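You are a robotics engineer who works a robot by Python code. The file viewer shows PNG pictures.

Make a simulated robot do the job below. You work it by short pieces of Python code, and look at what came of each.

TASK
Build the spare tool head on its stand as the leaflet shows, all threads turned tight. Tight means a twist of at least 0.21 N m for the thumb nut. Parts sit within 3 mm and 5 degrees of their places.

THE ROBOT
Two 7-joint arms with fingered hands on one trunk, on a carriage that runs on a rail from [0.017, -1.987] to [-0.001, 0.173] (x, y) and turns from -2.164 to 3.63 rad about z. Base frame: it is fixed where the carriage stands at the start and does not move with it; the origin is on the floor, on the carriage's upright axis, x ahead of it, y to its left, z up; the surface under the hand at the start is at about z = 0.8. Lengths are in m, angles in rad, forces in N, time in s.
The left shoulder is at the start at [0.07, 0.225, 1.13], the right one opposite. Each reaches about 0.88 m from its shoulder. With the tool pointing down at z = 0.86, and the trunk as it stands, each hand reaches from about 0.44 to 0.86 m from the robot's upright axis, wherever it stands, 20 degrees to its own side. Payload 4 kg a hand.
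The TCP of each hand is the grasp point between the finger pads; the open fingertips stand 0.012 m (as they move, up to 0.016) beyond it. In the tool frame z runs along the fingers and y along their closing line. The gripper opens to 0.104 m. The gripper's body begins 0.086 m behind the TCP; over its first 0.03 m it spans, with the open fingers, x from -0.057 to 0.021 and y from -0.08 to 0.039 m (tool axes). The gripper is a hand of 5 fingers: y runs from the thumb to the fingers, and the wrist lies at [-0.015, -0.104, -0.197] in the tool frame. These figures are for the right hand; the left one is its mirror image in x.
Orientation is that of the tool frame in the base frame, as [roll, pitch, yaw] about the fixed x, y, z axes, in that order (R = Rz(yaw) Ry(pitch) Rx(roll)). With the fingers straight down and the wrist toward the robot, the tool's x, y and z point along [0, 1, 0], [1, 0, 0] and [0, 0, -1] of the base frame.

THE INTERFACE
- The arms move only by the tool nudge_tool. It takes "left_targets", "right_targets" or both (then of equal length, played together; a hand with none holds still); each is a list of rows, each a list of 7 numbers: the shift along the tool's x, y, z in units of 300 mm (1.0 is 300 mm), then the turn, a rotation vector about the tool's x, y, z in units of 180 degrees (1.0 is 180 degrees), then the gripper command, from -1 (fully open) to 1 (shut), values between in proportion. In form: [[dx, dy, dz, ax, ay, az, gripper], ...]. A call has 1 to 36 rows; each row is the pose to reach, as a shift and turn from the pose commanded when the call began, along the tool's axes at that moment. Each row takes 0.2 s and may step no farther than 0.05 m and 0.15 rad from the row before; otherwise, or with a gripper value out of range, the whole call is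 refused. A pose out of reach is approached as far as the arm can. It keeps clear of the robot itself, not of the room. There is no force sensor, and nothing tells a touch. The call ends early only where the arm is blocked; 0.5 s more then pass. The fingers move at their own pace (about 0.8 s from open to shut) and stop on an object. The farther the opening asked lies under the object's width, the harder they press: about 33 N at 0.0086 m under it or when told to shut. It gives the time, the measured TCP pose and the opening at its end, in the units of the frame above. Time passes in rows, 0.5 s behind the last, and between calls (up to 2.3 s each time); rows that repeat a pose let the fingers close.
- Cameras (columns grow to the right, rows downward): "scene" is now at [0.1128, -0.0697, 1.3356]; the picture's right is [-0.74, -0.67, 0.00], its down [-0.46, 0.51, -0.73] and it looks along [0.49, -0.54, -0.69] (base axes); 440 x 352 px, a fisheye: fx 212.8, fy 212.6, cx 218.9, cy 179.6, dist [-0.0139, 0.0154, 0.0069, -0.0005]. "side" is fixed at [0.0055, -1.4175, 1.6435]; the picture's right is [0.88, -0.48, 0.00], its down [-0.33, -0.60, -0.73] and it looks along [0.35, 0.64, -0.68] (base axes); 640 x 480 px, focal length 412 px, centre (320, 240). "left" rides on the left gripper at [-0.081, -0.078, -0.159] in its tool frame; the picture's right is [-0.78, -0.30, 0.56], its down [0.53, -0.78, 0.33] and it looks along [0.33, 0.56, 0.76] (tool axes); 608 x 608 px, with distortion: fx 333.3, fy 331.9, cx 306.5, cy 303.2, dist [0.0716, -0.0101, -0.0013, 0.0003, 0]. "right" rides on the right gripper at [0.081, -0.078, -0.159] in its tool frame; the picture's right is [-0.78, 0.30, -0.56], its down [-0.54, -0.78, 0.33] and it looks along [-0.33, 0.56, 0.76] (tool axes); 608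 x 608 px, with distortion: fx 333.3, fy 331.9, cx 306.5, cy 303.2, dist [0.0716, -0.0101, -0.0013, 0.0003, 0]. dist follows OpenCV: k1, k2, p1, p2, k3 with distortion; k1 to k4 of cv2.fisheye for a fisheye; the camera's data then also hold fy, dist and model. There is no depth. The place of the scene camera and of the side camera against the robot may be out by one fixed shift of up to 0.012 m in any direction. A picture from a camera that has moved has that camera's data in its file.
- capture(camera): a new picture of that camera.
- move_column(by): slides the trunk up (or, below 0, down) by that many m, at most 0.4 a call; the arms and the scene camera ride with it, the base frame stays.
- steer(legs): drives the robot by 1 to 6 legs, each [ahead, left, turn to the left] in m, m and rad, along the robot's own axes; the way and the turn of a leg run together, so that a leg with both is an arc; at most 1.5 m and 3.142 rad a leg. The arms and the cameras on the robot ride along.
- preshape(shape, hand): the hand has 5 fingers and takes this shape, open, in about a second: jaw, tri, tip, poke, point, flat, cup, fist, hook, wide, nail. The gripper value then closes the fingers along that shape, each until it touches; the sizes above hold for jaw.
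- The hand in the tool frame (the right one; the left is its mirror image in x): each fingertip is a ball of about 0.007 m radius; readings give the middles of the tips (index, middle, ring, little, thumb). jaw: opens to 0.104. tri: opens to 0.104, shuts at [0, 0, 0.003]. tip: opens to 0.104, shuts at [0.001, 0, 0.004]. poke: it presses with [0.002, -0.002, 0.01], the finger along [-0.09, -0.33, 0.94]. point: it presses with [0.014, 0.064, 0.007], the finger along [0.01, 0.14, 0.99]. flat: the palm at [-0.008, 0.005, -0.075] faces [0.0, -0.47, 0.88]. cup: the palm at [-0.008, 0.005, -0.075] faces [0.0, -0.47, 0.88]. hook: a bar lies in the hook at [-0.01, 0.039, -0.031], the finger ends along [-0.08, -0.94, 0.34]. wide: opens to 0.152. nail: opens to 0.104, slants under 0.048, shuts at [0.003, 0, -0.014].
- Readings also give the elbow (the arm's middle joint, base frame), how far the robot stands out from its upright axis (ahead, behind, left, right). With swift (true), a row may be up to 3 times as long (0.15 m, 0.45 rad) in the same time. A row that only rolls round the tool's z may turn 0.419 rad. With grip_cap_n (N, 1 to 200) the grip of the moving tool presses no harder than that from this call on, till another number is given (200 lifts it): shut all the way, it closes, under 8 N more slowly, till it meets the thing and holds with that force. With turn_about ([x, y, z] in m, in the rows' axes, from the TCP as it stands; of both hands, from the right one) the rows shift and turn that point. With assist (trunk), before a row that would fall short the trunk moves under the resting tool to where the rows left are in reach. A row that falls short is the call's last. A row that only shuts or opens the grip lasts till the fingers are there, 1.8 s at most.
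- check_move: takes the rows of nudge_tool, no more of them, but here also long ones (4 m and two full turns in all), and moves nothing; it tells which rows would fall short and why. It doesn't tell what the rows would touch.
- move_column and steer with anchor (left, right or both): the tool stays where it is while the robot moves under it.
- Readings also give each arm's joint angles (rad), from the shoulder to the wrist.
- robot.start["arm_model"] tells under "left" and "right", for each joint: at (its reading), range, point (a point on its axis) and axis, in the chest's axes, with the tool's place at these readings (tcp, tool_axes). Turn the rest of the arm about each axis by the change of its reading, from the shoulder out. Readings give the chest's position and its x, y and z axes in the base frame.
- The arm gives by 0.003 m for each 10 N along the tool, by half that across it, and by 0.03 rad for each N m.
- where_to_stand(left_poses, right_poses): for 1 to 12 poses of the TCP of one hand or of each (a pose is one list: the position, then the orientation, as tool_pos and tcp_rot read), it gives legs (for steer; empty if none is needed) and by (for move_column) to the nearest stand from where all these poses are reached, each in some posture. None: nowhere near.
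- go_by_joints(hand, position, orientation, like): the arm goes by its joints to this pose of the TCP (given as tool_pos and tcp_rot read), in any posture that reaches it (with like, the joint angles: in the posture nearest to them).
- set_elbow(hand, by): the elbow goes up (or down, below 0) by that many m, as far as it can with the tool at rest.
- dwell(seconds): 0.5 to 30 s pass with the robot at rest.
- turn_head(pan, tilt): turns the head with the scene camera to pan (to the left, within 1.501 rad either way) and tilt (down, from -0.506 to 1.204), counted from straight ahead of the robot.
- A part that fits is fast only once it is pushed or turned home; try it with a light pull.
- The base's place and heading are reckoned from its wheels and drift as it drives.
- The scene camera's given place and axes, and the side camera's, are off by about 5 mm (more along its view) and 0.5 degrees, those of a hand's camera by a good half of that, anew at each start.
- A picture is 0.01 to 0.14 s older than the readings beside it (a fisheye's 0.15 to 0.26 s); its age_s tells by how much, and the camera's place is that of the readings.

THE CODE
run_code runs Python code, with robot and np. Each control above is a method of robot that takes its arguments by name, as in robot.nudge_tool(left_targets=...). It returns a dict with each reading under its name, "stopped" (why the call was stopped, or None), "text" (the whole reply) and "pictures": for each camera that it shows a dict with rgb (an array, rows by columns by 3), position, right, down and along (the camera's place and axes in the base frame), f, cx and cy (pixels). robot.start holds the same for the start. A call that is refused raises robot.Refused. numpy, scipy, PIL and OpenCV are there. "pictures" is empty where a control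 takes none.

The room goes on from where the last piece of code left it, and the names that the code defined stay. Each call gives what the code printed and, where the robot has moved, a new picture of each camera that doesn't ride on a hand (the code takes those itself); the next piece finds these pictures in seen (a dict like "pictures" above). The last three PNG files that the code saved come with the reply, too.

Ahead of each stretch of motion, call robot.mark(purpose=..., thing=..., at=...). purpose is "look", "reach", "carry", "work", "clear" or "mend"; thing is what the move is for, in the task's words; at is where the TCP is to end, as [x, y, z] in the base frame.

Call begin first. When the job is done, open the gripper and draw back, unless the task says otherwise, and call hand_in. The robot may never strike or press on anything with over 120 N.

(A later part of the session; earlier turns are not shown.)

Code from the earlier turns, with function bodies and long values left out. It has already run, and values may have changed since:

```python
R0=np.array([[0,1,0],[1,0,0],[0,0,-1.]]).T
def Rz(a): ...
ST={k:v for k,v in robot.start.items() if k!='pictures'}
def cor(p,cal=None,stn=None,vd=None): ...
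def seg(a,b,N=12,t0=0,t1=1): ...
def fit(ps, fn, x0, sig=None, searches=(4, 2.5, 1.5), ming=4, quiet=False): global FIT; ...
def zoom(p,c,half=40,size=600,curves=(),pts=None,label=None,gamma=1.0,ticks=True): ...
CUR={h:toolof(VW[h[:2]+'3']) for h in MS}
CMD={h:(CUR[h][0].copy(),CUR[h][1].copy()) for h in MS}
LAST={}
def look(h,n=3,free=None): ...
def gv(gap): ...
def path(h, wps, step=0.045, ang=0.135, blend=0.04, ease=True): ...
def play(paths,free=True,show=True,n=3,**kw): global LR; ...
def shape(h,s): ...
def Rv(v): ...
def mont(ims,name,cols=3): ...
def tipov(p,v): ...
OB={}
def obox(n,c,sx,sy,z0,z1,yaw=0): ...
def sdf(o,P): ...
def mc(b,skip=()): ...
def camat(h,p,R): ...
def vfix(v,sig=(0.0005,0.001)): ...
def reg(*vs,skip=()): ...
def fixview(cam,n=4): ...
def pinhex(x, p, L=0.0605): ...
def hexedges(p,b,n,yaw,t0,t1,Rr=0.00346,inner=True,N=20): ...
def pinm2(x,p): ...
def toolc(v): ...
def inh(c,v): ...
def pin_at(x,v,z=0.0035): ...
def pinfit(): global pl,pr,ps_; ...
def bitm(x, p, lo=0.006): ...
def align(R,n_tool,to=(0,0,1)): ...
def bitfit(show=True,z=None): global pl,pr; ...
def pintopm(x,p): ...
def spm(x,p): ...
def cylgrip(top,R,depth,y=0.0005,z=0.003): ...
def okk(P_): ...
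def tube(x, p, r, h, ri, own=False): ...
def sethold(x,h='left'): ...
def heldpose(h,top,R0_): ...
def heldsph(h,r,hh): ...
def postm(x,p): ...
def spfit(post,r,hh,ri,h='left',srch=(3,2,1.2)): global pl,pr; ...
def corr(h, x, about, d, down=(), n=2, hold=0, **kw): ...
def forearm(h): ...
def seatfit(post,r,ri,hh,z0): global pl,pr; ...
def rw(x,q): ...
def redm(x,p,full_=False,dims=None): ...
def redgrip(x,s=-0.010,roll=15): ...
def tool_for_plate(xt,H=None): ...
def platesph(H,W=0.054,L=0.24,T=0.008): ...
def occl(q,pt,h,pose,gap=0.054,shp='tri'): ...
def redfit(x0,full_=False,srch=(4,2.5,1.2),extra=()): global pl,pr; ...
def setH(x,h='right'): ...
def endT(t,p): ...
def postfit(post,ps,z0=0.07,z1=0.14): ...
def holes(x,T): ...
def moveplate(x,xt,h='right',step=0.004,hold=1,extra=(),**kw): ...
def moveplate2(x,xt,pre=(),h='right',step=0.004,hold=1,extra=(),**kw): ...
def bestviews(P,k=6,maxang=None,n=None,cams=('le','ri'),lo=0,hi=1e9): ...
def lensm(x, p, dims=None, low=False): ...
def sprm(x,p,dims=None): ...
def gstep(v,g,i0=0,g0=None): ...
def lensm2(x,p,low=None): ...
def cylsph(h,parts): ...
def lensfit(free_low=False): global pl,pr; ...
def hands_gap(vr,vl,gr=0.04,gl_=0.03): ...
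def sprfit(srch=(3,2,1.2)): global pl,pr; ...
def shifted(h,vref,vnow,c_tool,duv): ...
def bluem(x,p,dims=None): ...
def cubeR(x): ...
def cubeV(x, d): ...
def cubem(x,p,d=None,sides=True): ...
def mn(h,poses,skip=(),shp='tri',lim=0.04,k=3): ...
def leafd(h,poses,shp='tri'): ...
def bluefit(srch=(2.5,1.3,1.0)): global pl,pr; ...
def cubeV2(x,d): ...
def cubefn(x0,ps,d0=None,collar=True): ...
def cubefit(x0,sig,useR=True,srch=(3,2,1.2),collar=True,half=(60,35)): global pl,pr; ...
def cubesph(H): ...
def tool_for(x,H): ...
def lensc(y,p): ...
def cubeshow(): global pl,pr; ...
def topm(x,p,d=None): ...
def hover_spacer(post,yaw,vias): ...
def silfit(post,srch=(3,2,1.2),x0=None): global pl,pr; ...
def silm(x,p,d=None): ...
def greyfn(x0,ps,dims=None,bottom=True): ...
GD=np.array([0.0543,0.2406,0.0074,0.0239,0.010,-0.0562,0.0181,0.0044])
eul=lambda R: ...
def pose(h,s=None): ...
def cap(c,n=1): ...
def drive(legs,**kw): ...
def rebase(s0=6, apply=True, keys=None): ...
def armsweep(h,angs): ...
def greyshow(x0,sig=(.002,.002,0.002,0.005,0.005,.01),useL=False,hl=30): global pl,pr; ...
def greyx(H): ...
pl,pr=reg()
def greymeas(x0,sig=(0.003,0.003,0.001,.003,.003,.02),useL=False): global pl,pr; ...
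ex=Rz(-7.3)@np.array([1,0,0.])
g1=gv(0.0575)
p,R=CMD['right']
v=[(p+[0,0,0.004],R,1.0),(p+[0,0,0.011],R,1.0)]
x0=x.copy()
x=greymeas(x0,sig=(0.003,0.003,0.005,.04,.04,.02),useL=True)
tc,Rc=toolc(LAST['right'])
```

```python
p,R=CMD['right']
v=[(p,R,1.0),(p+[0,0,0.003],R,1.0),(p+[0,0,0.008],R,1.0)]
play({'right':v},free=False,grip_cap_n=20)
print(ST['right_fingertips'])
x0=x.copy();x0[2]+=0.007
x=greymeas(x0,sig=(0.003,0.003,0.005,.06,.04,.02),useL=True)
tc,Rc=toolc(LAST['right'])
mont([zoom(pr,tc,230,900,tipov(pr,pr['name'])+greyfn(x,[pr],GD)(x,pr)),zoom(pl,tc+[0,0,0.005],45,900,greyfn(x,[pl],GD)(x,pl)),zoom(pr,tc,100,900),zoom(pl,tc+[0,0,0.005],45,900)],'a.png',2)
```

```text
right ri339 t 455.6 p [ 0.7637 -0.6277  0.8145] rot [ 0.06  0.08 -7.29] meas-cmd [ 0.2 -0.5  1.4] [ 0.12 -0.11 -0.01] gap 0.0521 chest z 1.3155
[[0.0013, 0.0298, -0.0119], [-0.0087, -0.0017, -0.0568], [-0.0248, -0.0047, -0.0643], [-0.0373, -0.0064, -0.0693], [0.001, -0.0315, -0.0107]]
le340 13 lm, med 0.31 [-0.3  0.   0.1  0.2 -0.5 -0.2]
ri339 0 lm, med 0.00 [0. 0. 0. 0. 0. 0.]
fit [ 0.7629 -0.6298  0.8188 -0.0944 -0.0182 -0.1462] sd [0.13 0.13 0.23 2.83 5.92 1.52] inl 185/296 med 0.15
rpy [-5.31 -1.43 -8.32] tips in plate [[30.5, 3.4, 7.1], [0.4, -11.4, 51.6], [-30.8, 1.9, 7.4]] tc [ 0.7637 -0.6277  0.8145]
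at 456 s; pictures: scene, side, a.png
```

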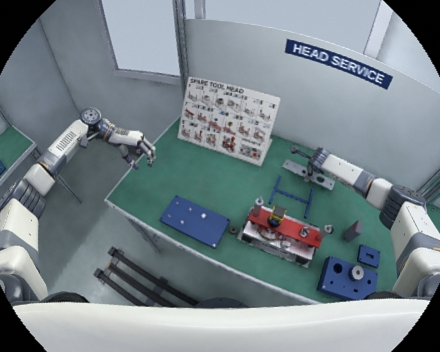

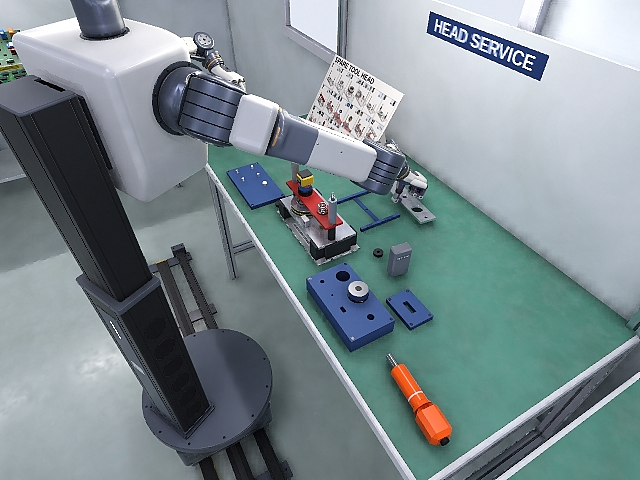

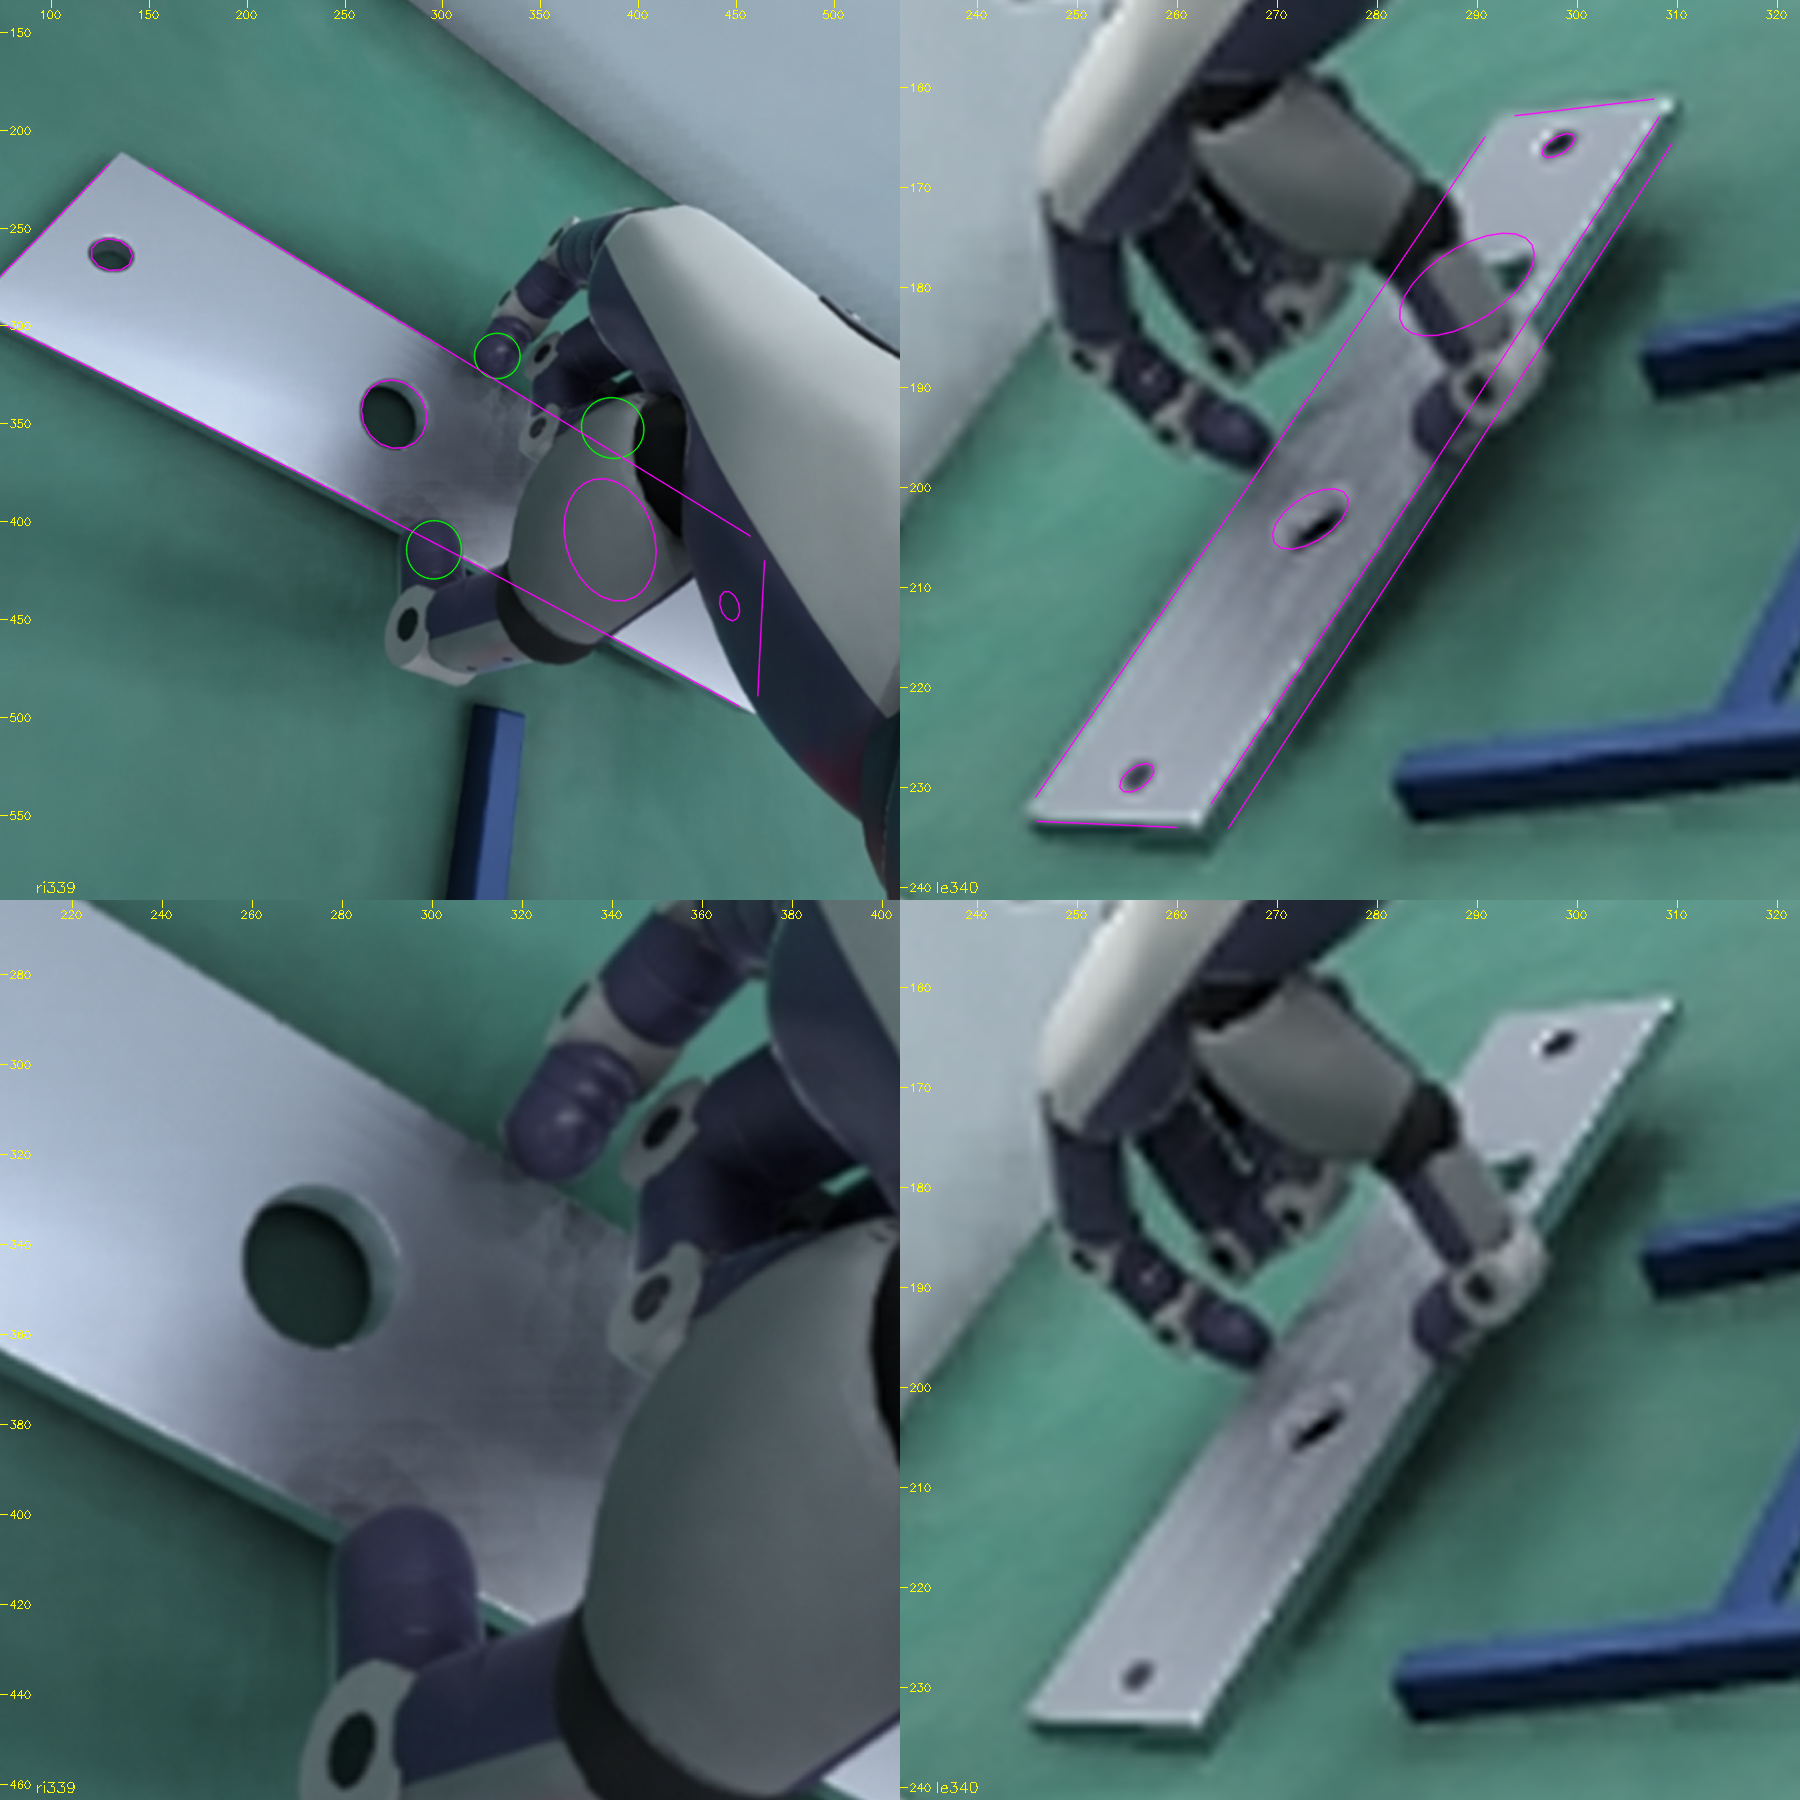

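```python
print(OB['railR'],OB['railL'])
vs=bestviews(np.array([0.66,-0.6,0.81]),6);print(vs if isinstance(vs[0],str) else [p['name'] for p in vs])
XGt=x.copy()
```

```text
('b', array([ 0.63 , -0.665]), array([0.07  , 0.0055]), 0.7995, 0.81, 0.5) ('b', array([ 0.63 , -0.515]), array([0.07  , 0.0055]), 0.7995, 0.81, 0.5)
['ri331', 'ri326', 'ri199', 'ri313', 'le22', 'le184']
at 456 s; pictures: none, as the robot has not moved
```

```python
ps=[cor(v) for v in ['ri339','ri326','ri199','ri313','le22','le184','le340','le323']]
def railc(x,p=None):
    cx,cy,yaw,hl,hw,dy,zt,cw,zc=x;R=Rz(np.degrees(yaw));o=[]
    W=lambda a,b,z:np.array([cx,cy,0])+R@np.array([a,b,0])+[0,0,z]
    for s in(1,-1):
        for t in(1,-1): o.append(seg(W(-hl,s*dy+t*hw,zt),W(hl,s*dy+t*hw,zt),16,0.03,0.97))
        for t in(1,-1): o.append(seg(W(t*hl,s*dy-hw,zt),W(t*hl,s*dy+hw,zt),4,0.15,0.85))
    for t in(1,-1): o.append(seg(W(t*cw,-dy+hw,zc),W(t*cw,dy-hw,zc),14,0.05,0.95))
    return o
x0=[0.63,-0.59,0.0,0.07,0.0055,0.075,0.81,0.005,0.805]
mont([zoom(p,np.array([0.64,-0.59,0.805]),min(300,0.11*333/np.linalg.norm(p['position']-[0.64,-0.59,0.805])),600,railc(x0)) for p in ps],'a.png',3)
```

```text
at 456 s; pictures: a.png
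```

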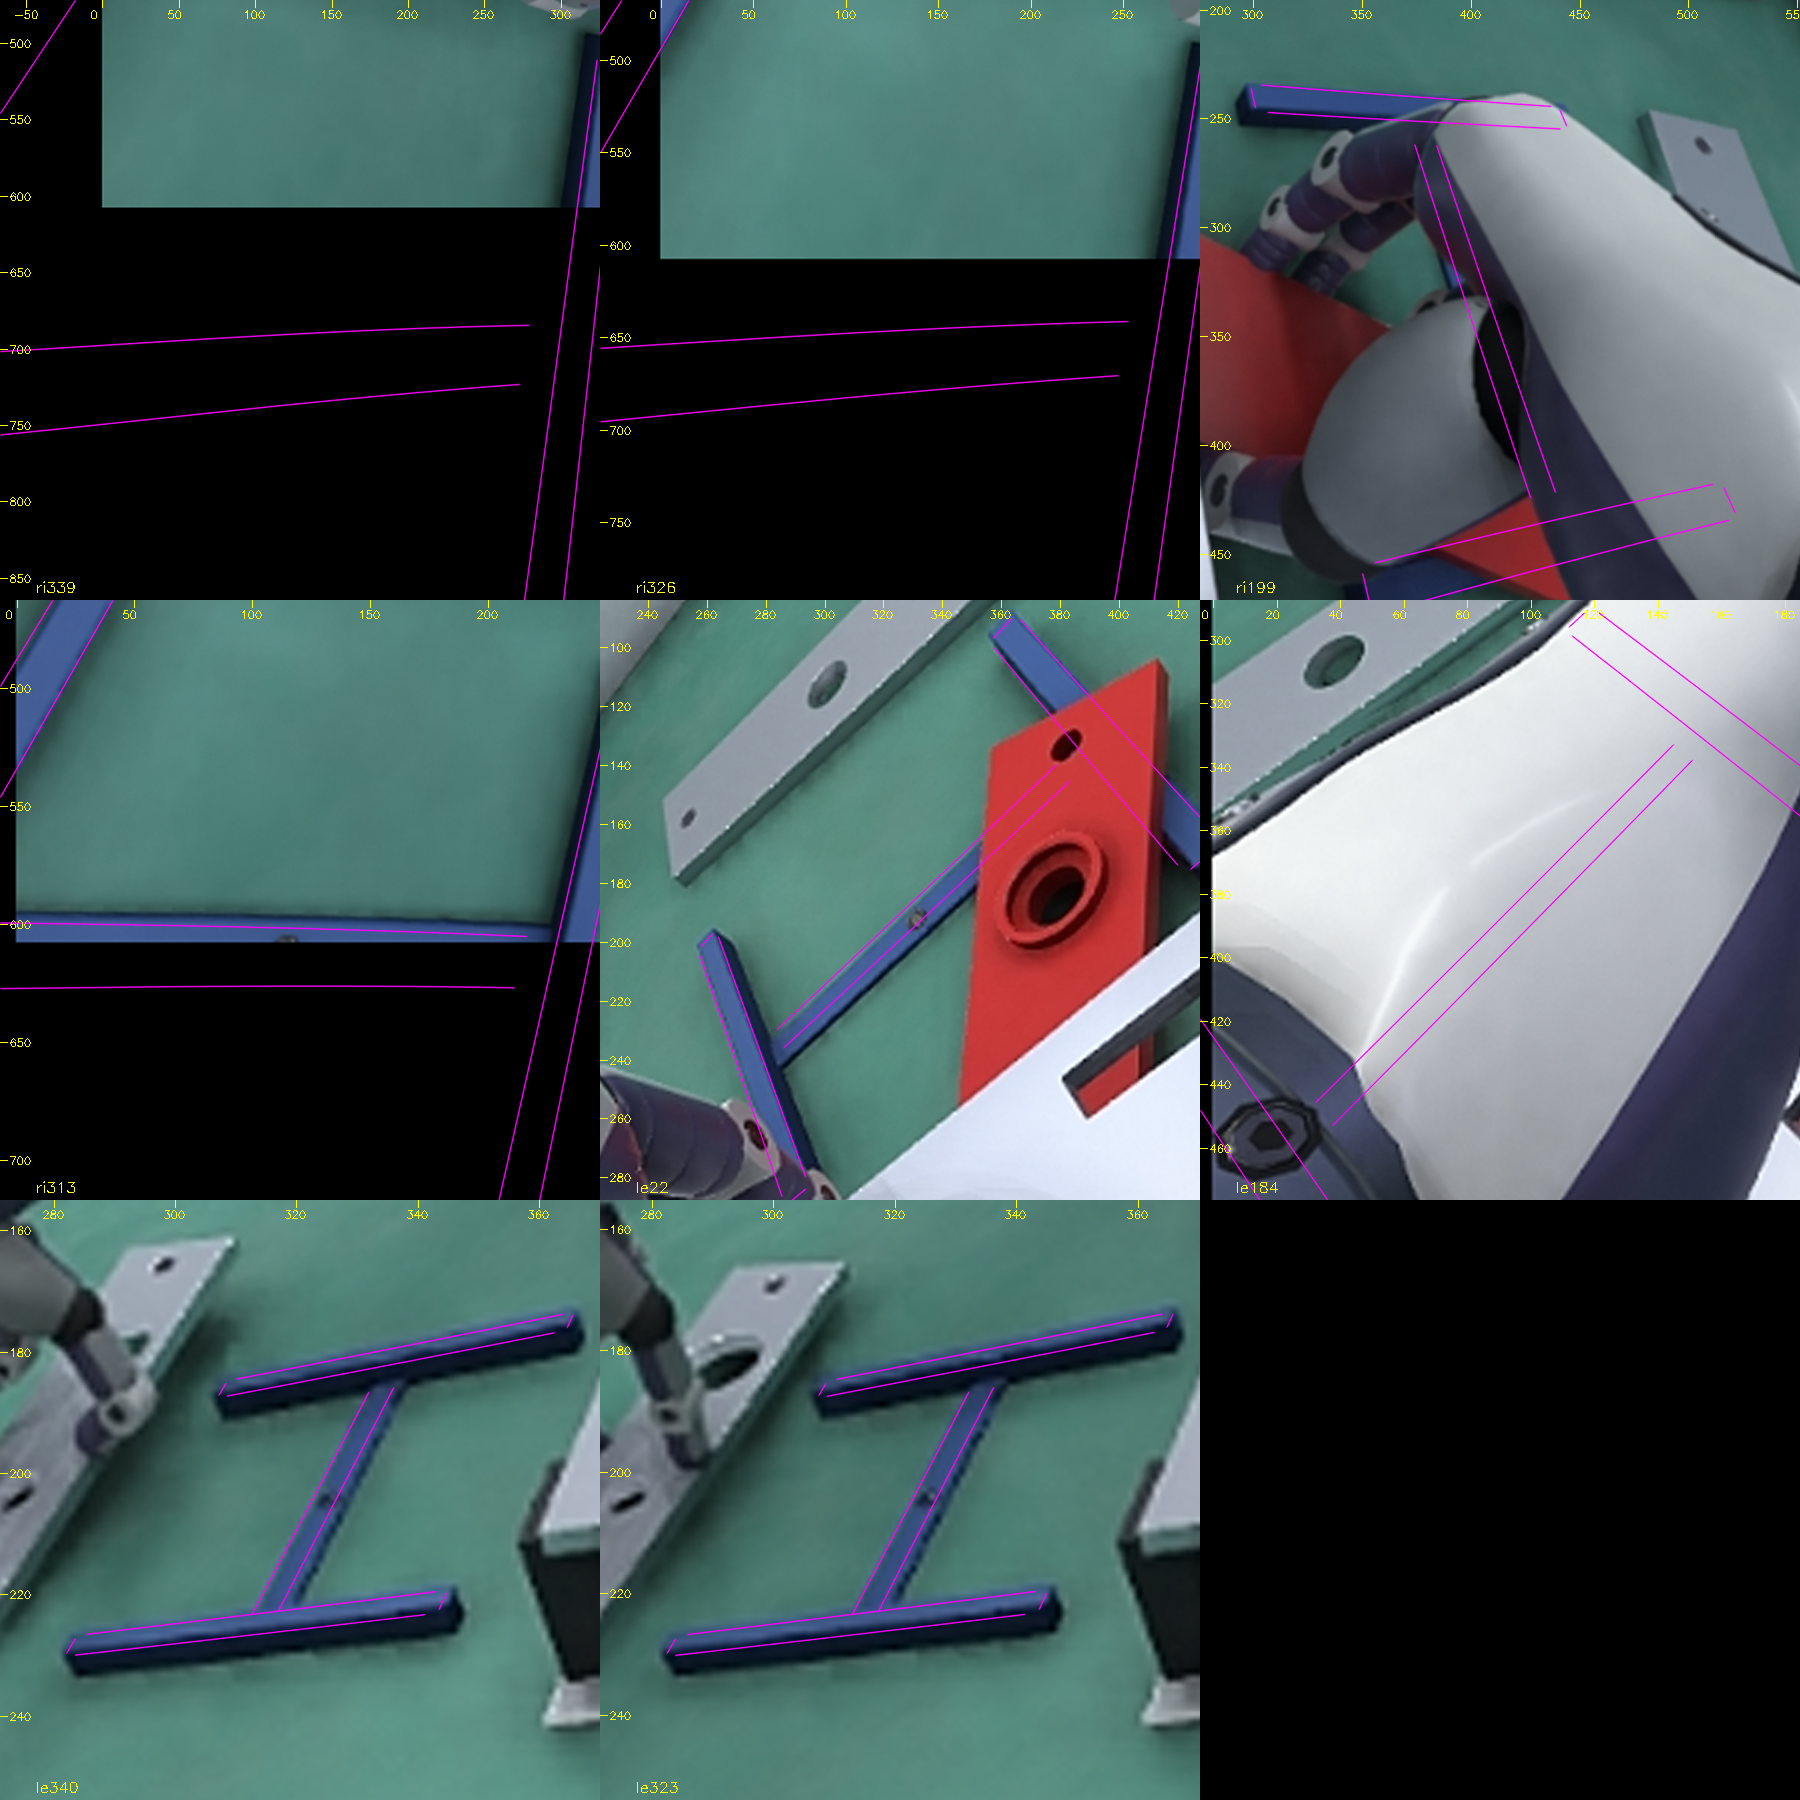

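```python
ps=[cor(v) for v in ['ri339','ri326','ri199','ri313','le22','le340']]
xr=fit(ps,railc,[0.629,-0.59,0.0,0.072,0.005,0.075,0.81,0.005,0.803],[.003,.003,.03,.004,.002,.003,.002,.002,.002],searches=(5,3,2,1.2))
print(np.round(xr,4))
mont([zoom(ps[0],np.array([0.69,-0.665,0.805]),80,600,railc(xr)),zoom(ps[2],np.array([0.6,-0.515,0.805]),100,600,railc(xr)),zoom(ps[3],np.array([300,450.]),300,600,railc(xr)),zoom(ps[4],np.array([0.64,-0.59,0.805]),100,600,railc(xr)),zoom(ps[5],np.array([0.64,-0.59,0.805]),50,600,railc(xr))],'a.png',3)
```

```text
fit [ 0.6293 -0.5909  0.0061  0.0713  0.0047  0.075   0.8113  0.0067  0.8026] sd [0.12 0.08 1.05 0.13 0.07 0.09 0.17 0.15 0.22] inl 249/648 med 0.21
[ 0.6293 -0.5909  0.0061  0.0713  0.0047  0.075   0.8113  0.0067  0.8026]
at 456 s; pictures: a.png
```

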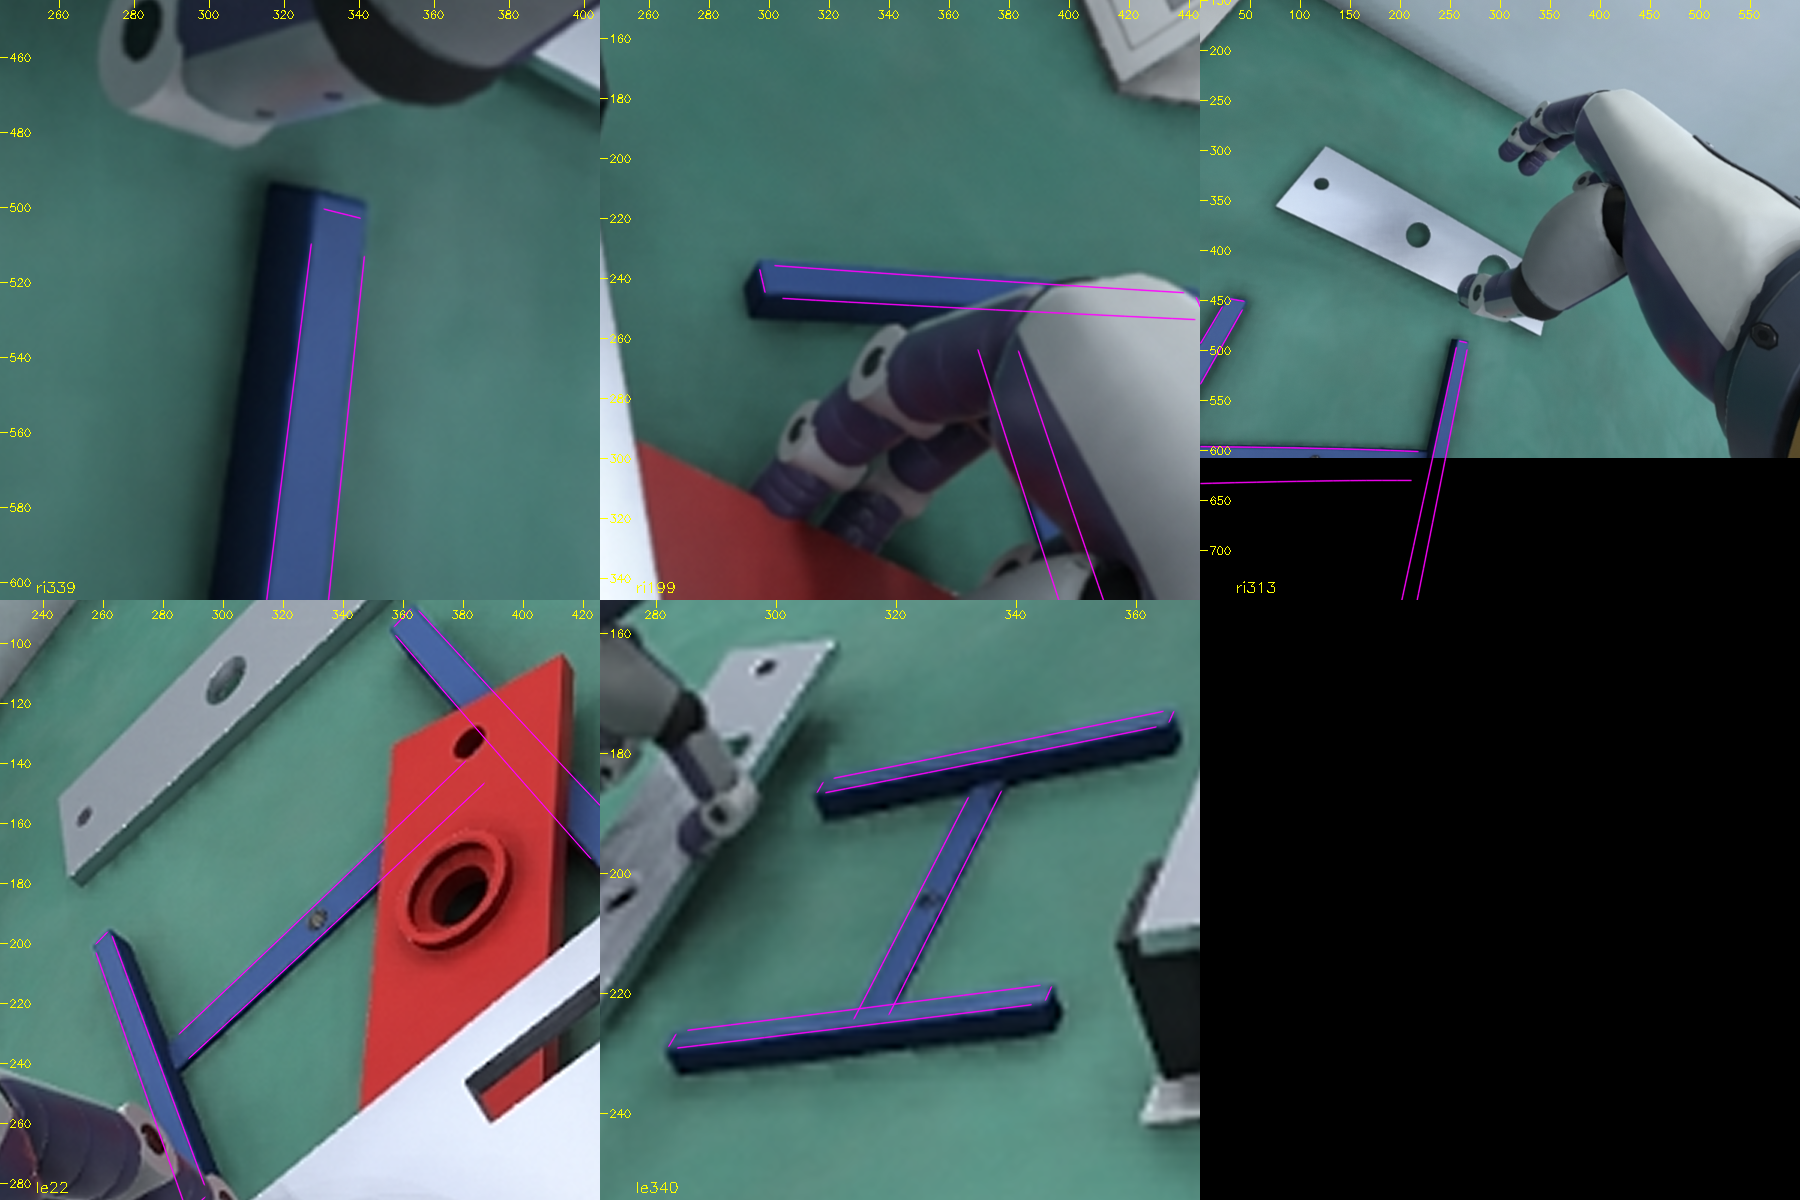

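```python
p,R=CMD['right'];c=CUR['right'][0]
robot.mark(purpose='carry',thing='grey top plate',at=[float(c[0]-0.08),float(c[1]-0.019),float(c[2])])
D=[(-0.003,-0.003,0.002),(-0.010,-0.009,0.004),(-0.021,-0.016,0.004),(-0.036,-0.019,0.004),(-0.053,-0.019,0.004),(-0.068,-0.019,0.004),(-0.077,-0.019,0.004),(-0.080,-0.019,0.004)]
v=[(p+np.array(d),R,1.0) for d in D]
if okk({'right':v}):
    tc0,Rc0=toolc(LAST['right'])
    play({'right':v},free=False);print(ST['right_fingertips'],ST['right_elbow'] if 'right_elbow' in ST else '')
    tc,Rc=toolc(LAST['right']);x0=x.copy();x0[:3]+=tc-tc0;x0[3]-=(tc-tc0)[2]/0.116
    x=greymeas(x0,sig=(0.003,0.003,0.003,.03,.04,.04),useL=True)
    mont([zoom(pr,tc,230,900,tipov(pr,pr['name'])+greyfn(x,[pr],GD)(x,pr)),zoom(pl,tc+[0,0,0.005],50,900,greyfn(x,[pl],GD)(x,pl))],'a.png',2)
```

```text
every row is in reach
right ri341 t 457.6 p [ 0.6813 -0.6466  0.8195] rot [ 0.03  0.06 -7.29] meas-cmd [-2.2 -0.4  2.3] [ 0.09 -0.13 -0.01] gap 0.0523 chest z 1.3152
[[0.0013, 0.0298, -0.0119], [-0.0074, -0.0017, -0.059], [-0.0244, -0.0041, -0.0646], [-0.037, -0.0062, -0.07], [0.0014, -0.0308, -0.01]] [0.4414, -0.898, 1.1662]
le342 11 lm, med 0.28 [-0.4  0.   0.1  0.1 -0.6 -0.3]
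ri341 1 lm, med 1.02 [0. 0. 0. 0. 0. 0.]
fit [ 0.681  -0.6488  0.8228 -0.122  -0.0269 -0.1495] sd [0.11 0.11 0.2  2.5  5.66 1.35] inl 197/296 med 0.08
rpy [-6.85 -2.05 -8.45] tips in plate [[30.1, 3.2, 7.9], [0.5, -11.9, 54.7], [-30.6, 2.0, 8.1]] tc [ 0.6813 -0.6466  0.8195]
at 458 s; pictures: scene, side, a.png
```

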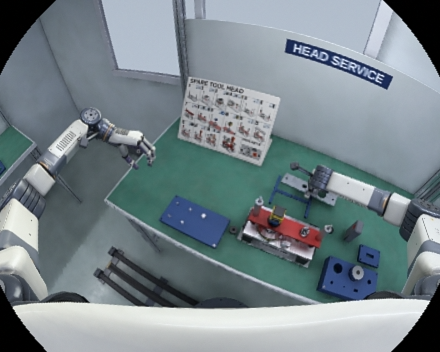

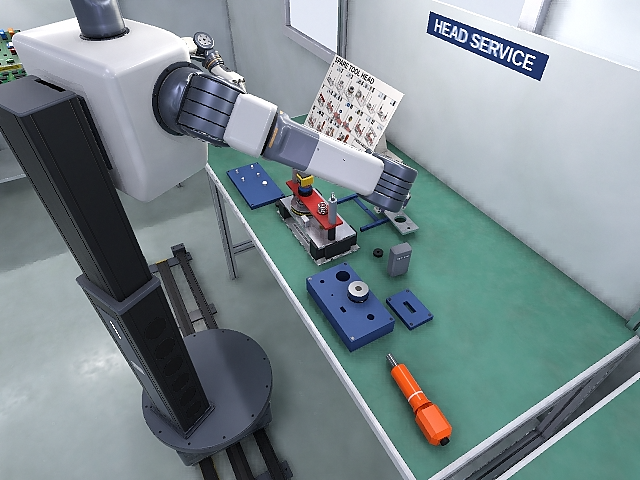

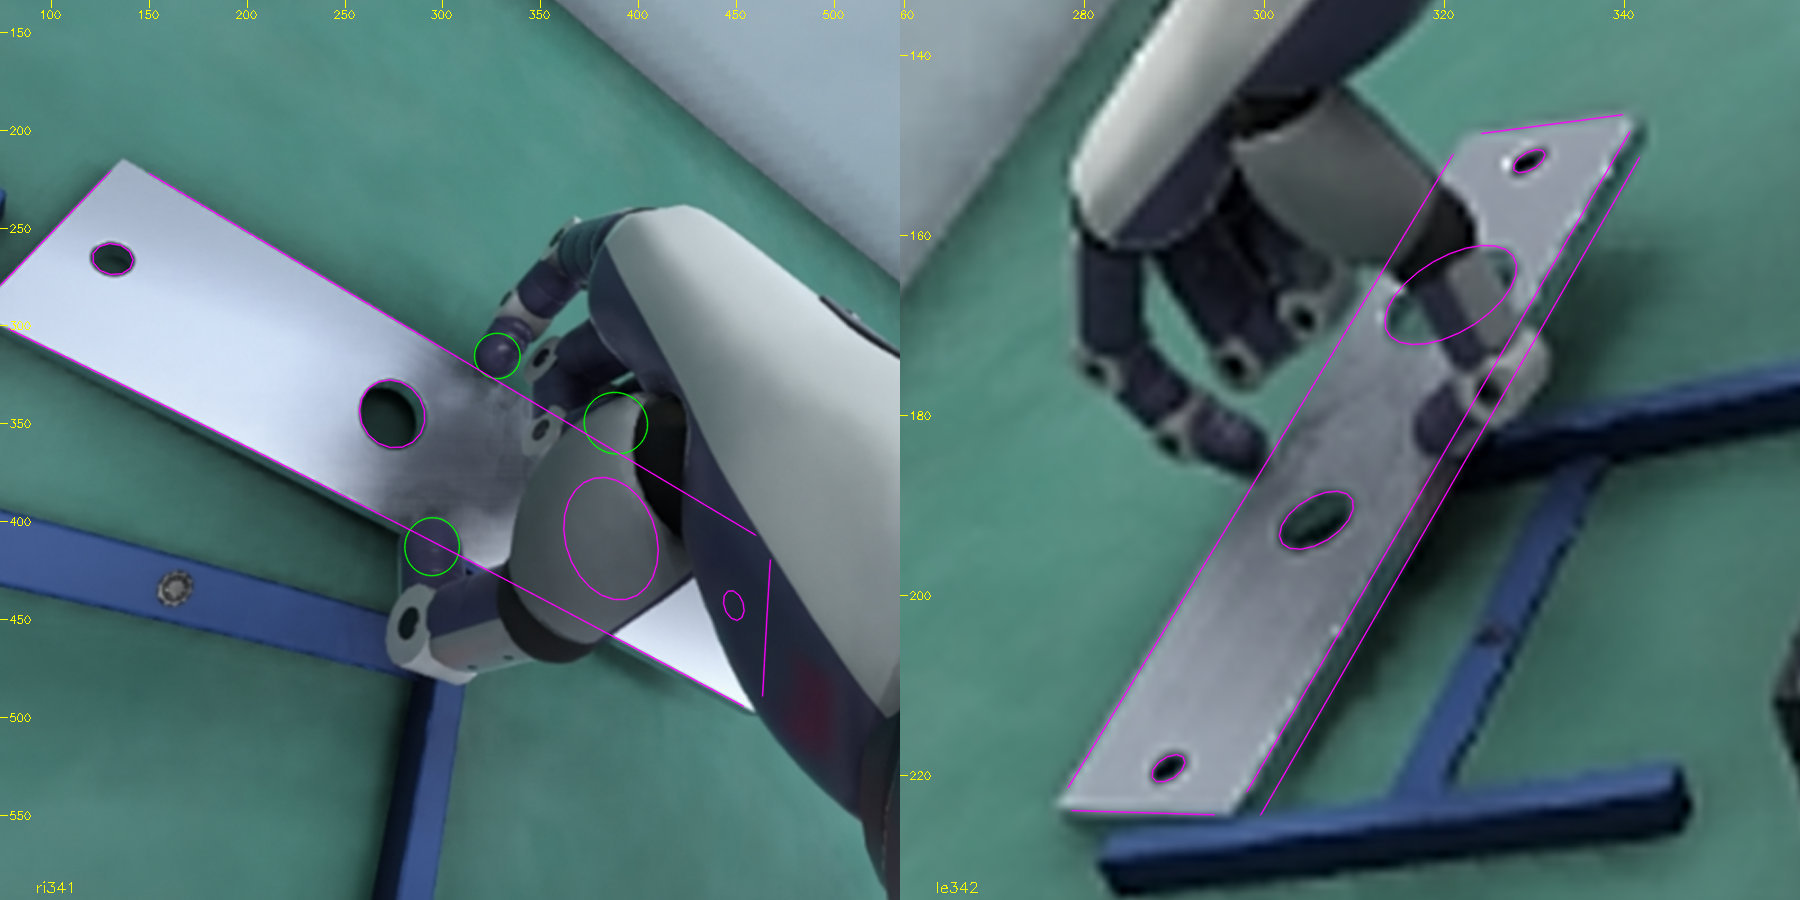

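```python
p,R=CMD['right'];g2=gv(0.07)
v=[(p+[0,0,-0.003],R,1.0),(p+[0,0,-0.0058],R,1.0),(p+[0,0,-0.0058],R,1.0),(p+[0,0,-0.0058],R,g2),(p+[0,0,0.006],R,g2),(p+[0,0,0.028],R,g2)]
play({'right':v},free=True)
x0=x.copy();x0[2]-=0.005;x0[3]=-0.09;x0[4]=-0.01
x=greymeas(x0,sig=(0.003,0.003,0.003,.03,.04,.04),useL=True);tc,Rc=toolc(LAST['right'])
mont([zoom(pr,tc,230,900,tipov(pr,pr['name'])+greyfn(x,[pr],GD)(x,pr)),zoom(pl,tc+[0,0,-0.01],50,900,greyfn(x,[pl],GD)(x,pl))],'a.png',2)
if tc[2]-x[2]>0.025: shape('right','tri')
```

```text
right ri343 t 459.9 p [ 0.683  -0.644   0.8444] rot [ 0.07  0.12 -7.41] meas-cmd [-0.5  2.3 -0.7] [ 0.14 -0.08 -0.12] gap 0.0709 chest z 1.315
le344 13 lm, med 0.35 [-0.3 -0.  -0.   0.2 -0.7 -0.1]
ri343 1 lm, med 0.20 [0. 0. 0. 0. 0. 0.]
fit [ 0.6827 -0.6484  0.8178 -0.0848  0.0065 -0.1431] sd [0.11 0.12 0.18 2.48 6.72 1.49] inl 228/296 med 0.17
rpy [-4.87  0.03 -8.21] tips in plate [[42.0, 2.6, 23.4], [-3.9, -9.2, 72.6], [-43.4, 1.6, 24.7]] tc [ 0.683  -0.644   0.8444]
tri [[0.008, 0.0589, 0.0031], [-0.009, 0.056, 0.0046], [-0.0248, -0.0076, -0.0548], [-0.0362, -0.0086, -0.0623], [0.0013, -0.0592, 0.0017]] 0.0949
at 461 s; pictures: scene, side, a.png
```

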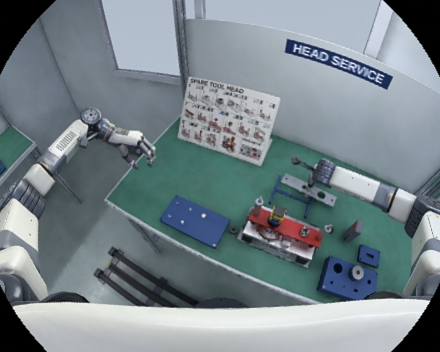

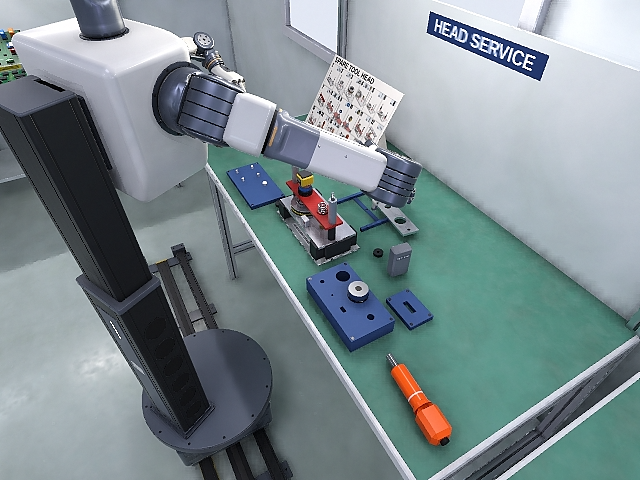

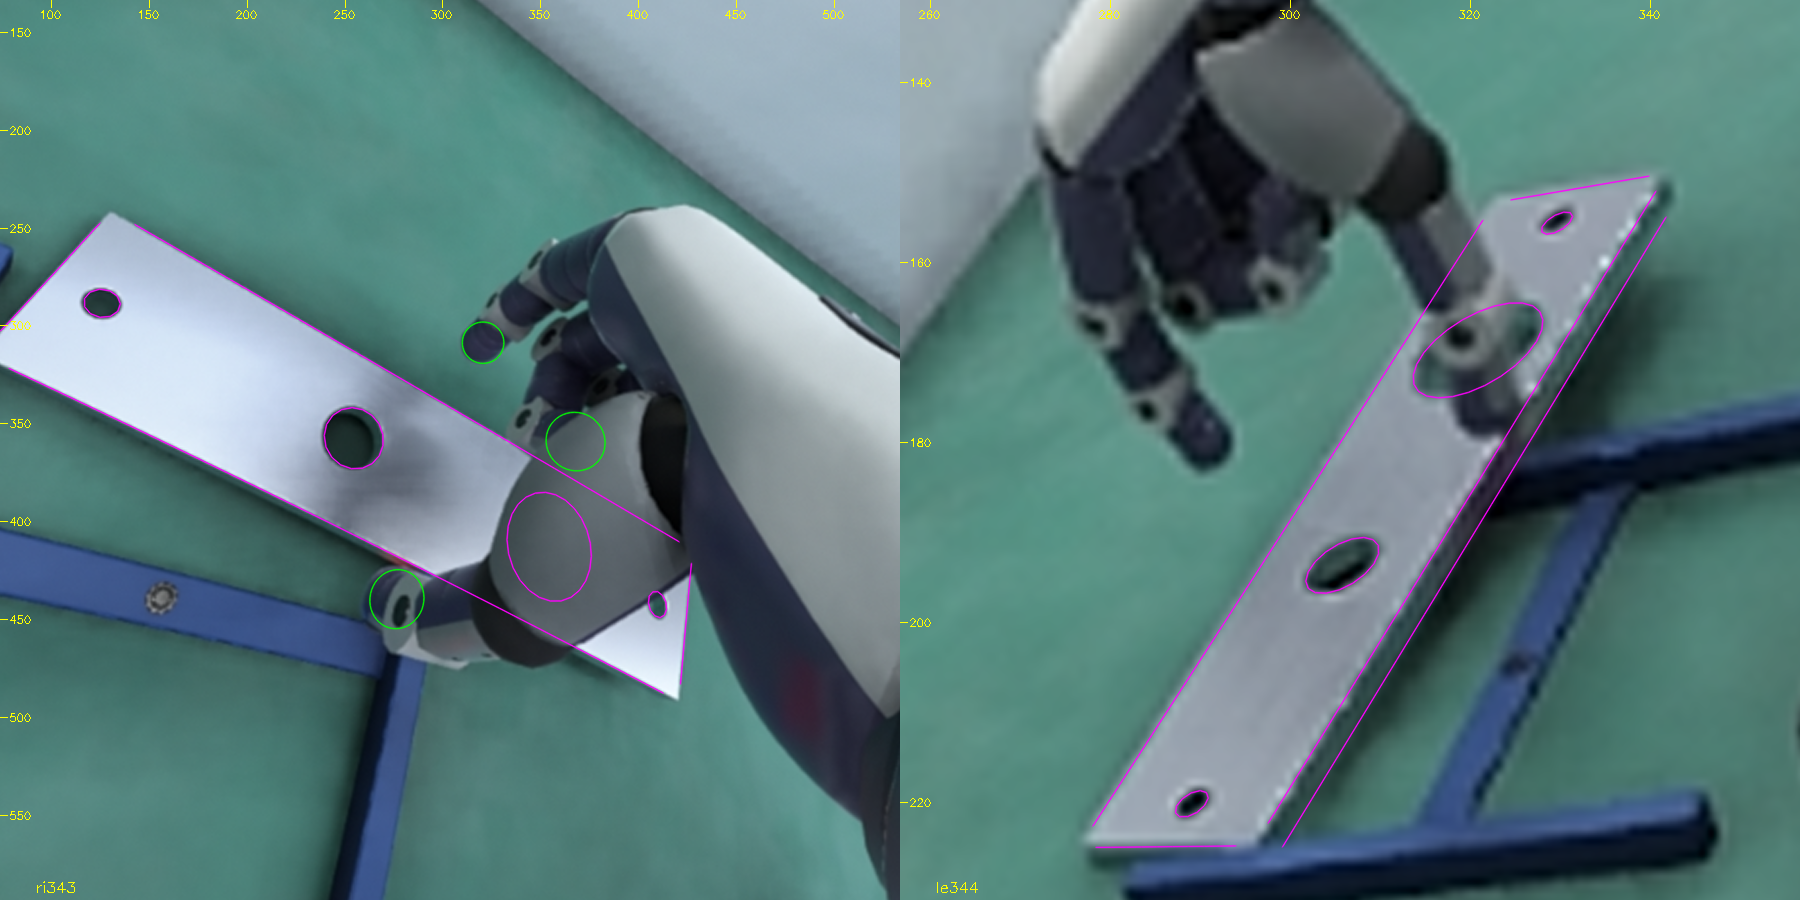

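```python
look('right');tc,Rc=toolc(LAST['right']);Rp=Rv(x[3:6]);Rt=Rp@R0
pt=rw(x,[0.0005,0.0052,-0.0018])+(CUR['right'][0]-tc)
robot.mark(purpose='reach',thing='grey top plate',at=[float(a) for a in pt])
g3=gv(0.064)
v=path('right',[(pt+Rp@np.array([0,0,0.022]),Rt,g3,0.008),(pt+Rp@np.array([0,0,0.006]),Rt,g3,0.01),(pt,Rt,g3,0.006)],blend=0.003)
v=gstep(v,g3,0);v=[(CMD['right'][0],CMD['right'][1],g3)][:0]+v
print(len(v))
if okk({'right':v}):
    play({'right':v},free=True);print(ST['right_fingertips'])
    x=greymeas(x,sig=(0.002,0.002,0.002,.02,.02,.02),useL=True);tc,Rc=toolc(LAST['right'])
    mont([zoom(pr,tc,130,900,tipov(pr,pr['name'])+greyfn(x,[pr],GD)(x,pr)),zoom(pl,tc,30,900,greyfn(x,[pl],GD)(x,pl))],'a.png',2)
```

```text
5
every row is in reach
right ri346 t 462.4 p [ 0.6824 -0.6473  0.8169] rot [-5.03  0.06 -7.96] meas-cmd [-2.  -1.5  0.6] [-0.02 -0.02  0.12] gap 0.0625 chest z 1.315
[[0.0092, 0.0386, 0.0031], [-0.0078, 0.04, 0.0044], [-0.0248, -0.0076, -0.0548], [-0.0362, -0.0086, -0.0623], [-0.0007, -0.0395, 0.0029]]
le347 11 lm, med 0.19 [-0.3  0.   0.1  0.1 -0.6 -0.2]
ri346 0 lm, med 0.00 [0. 0. 0. 0. 0. 0.]
fit [ 0.6845 -0.6497  0.8179 -0.0869  0.007  -0.141 ] sd [0.12 0.11 0.2  2.5  5.66 1.31] inl 189/296 med 0.29
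rpy [-4.99  0.05 -8.08] tips in plate [[36.2, 11.5, -3.9], [37.6, -5.5, -5.2], [-41.9, 1.4, -3.7]] tc [ 0.6824 -0.6473  0.8169]
at 462 s; pictures: scene, side, a.png
```

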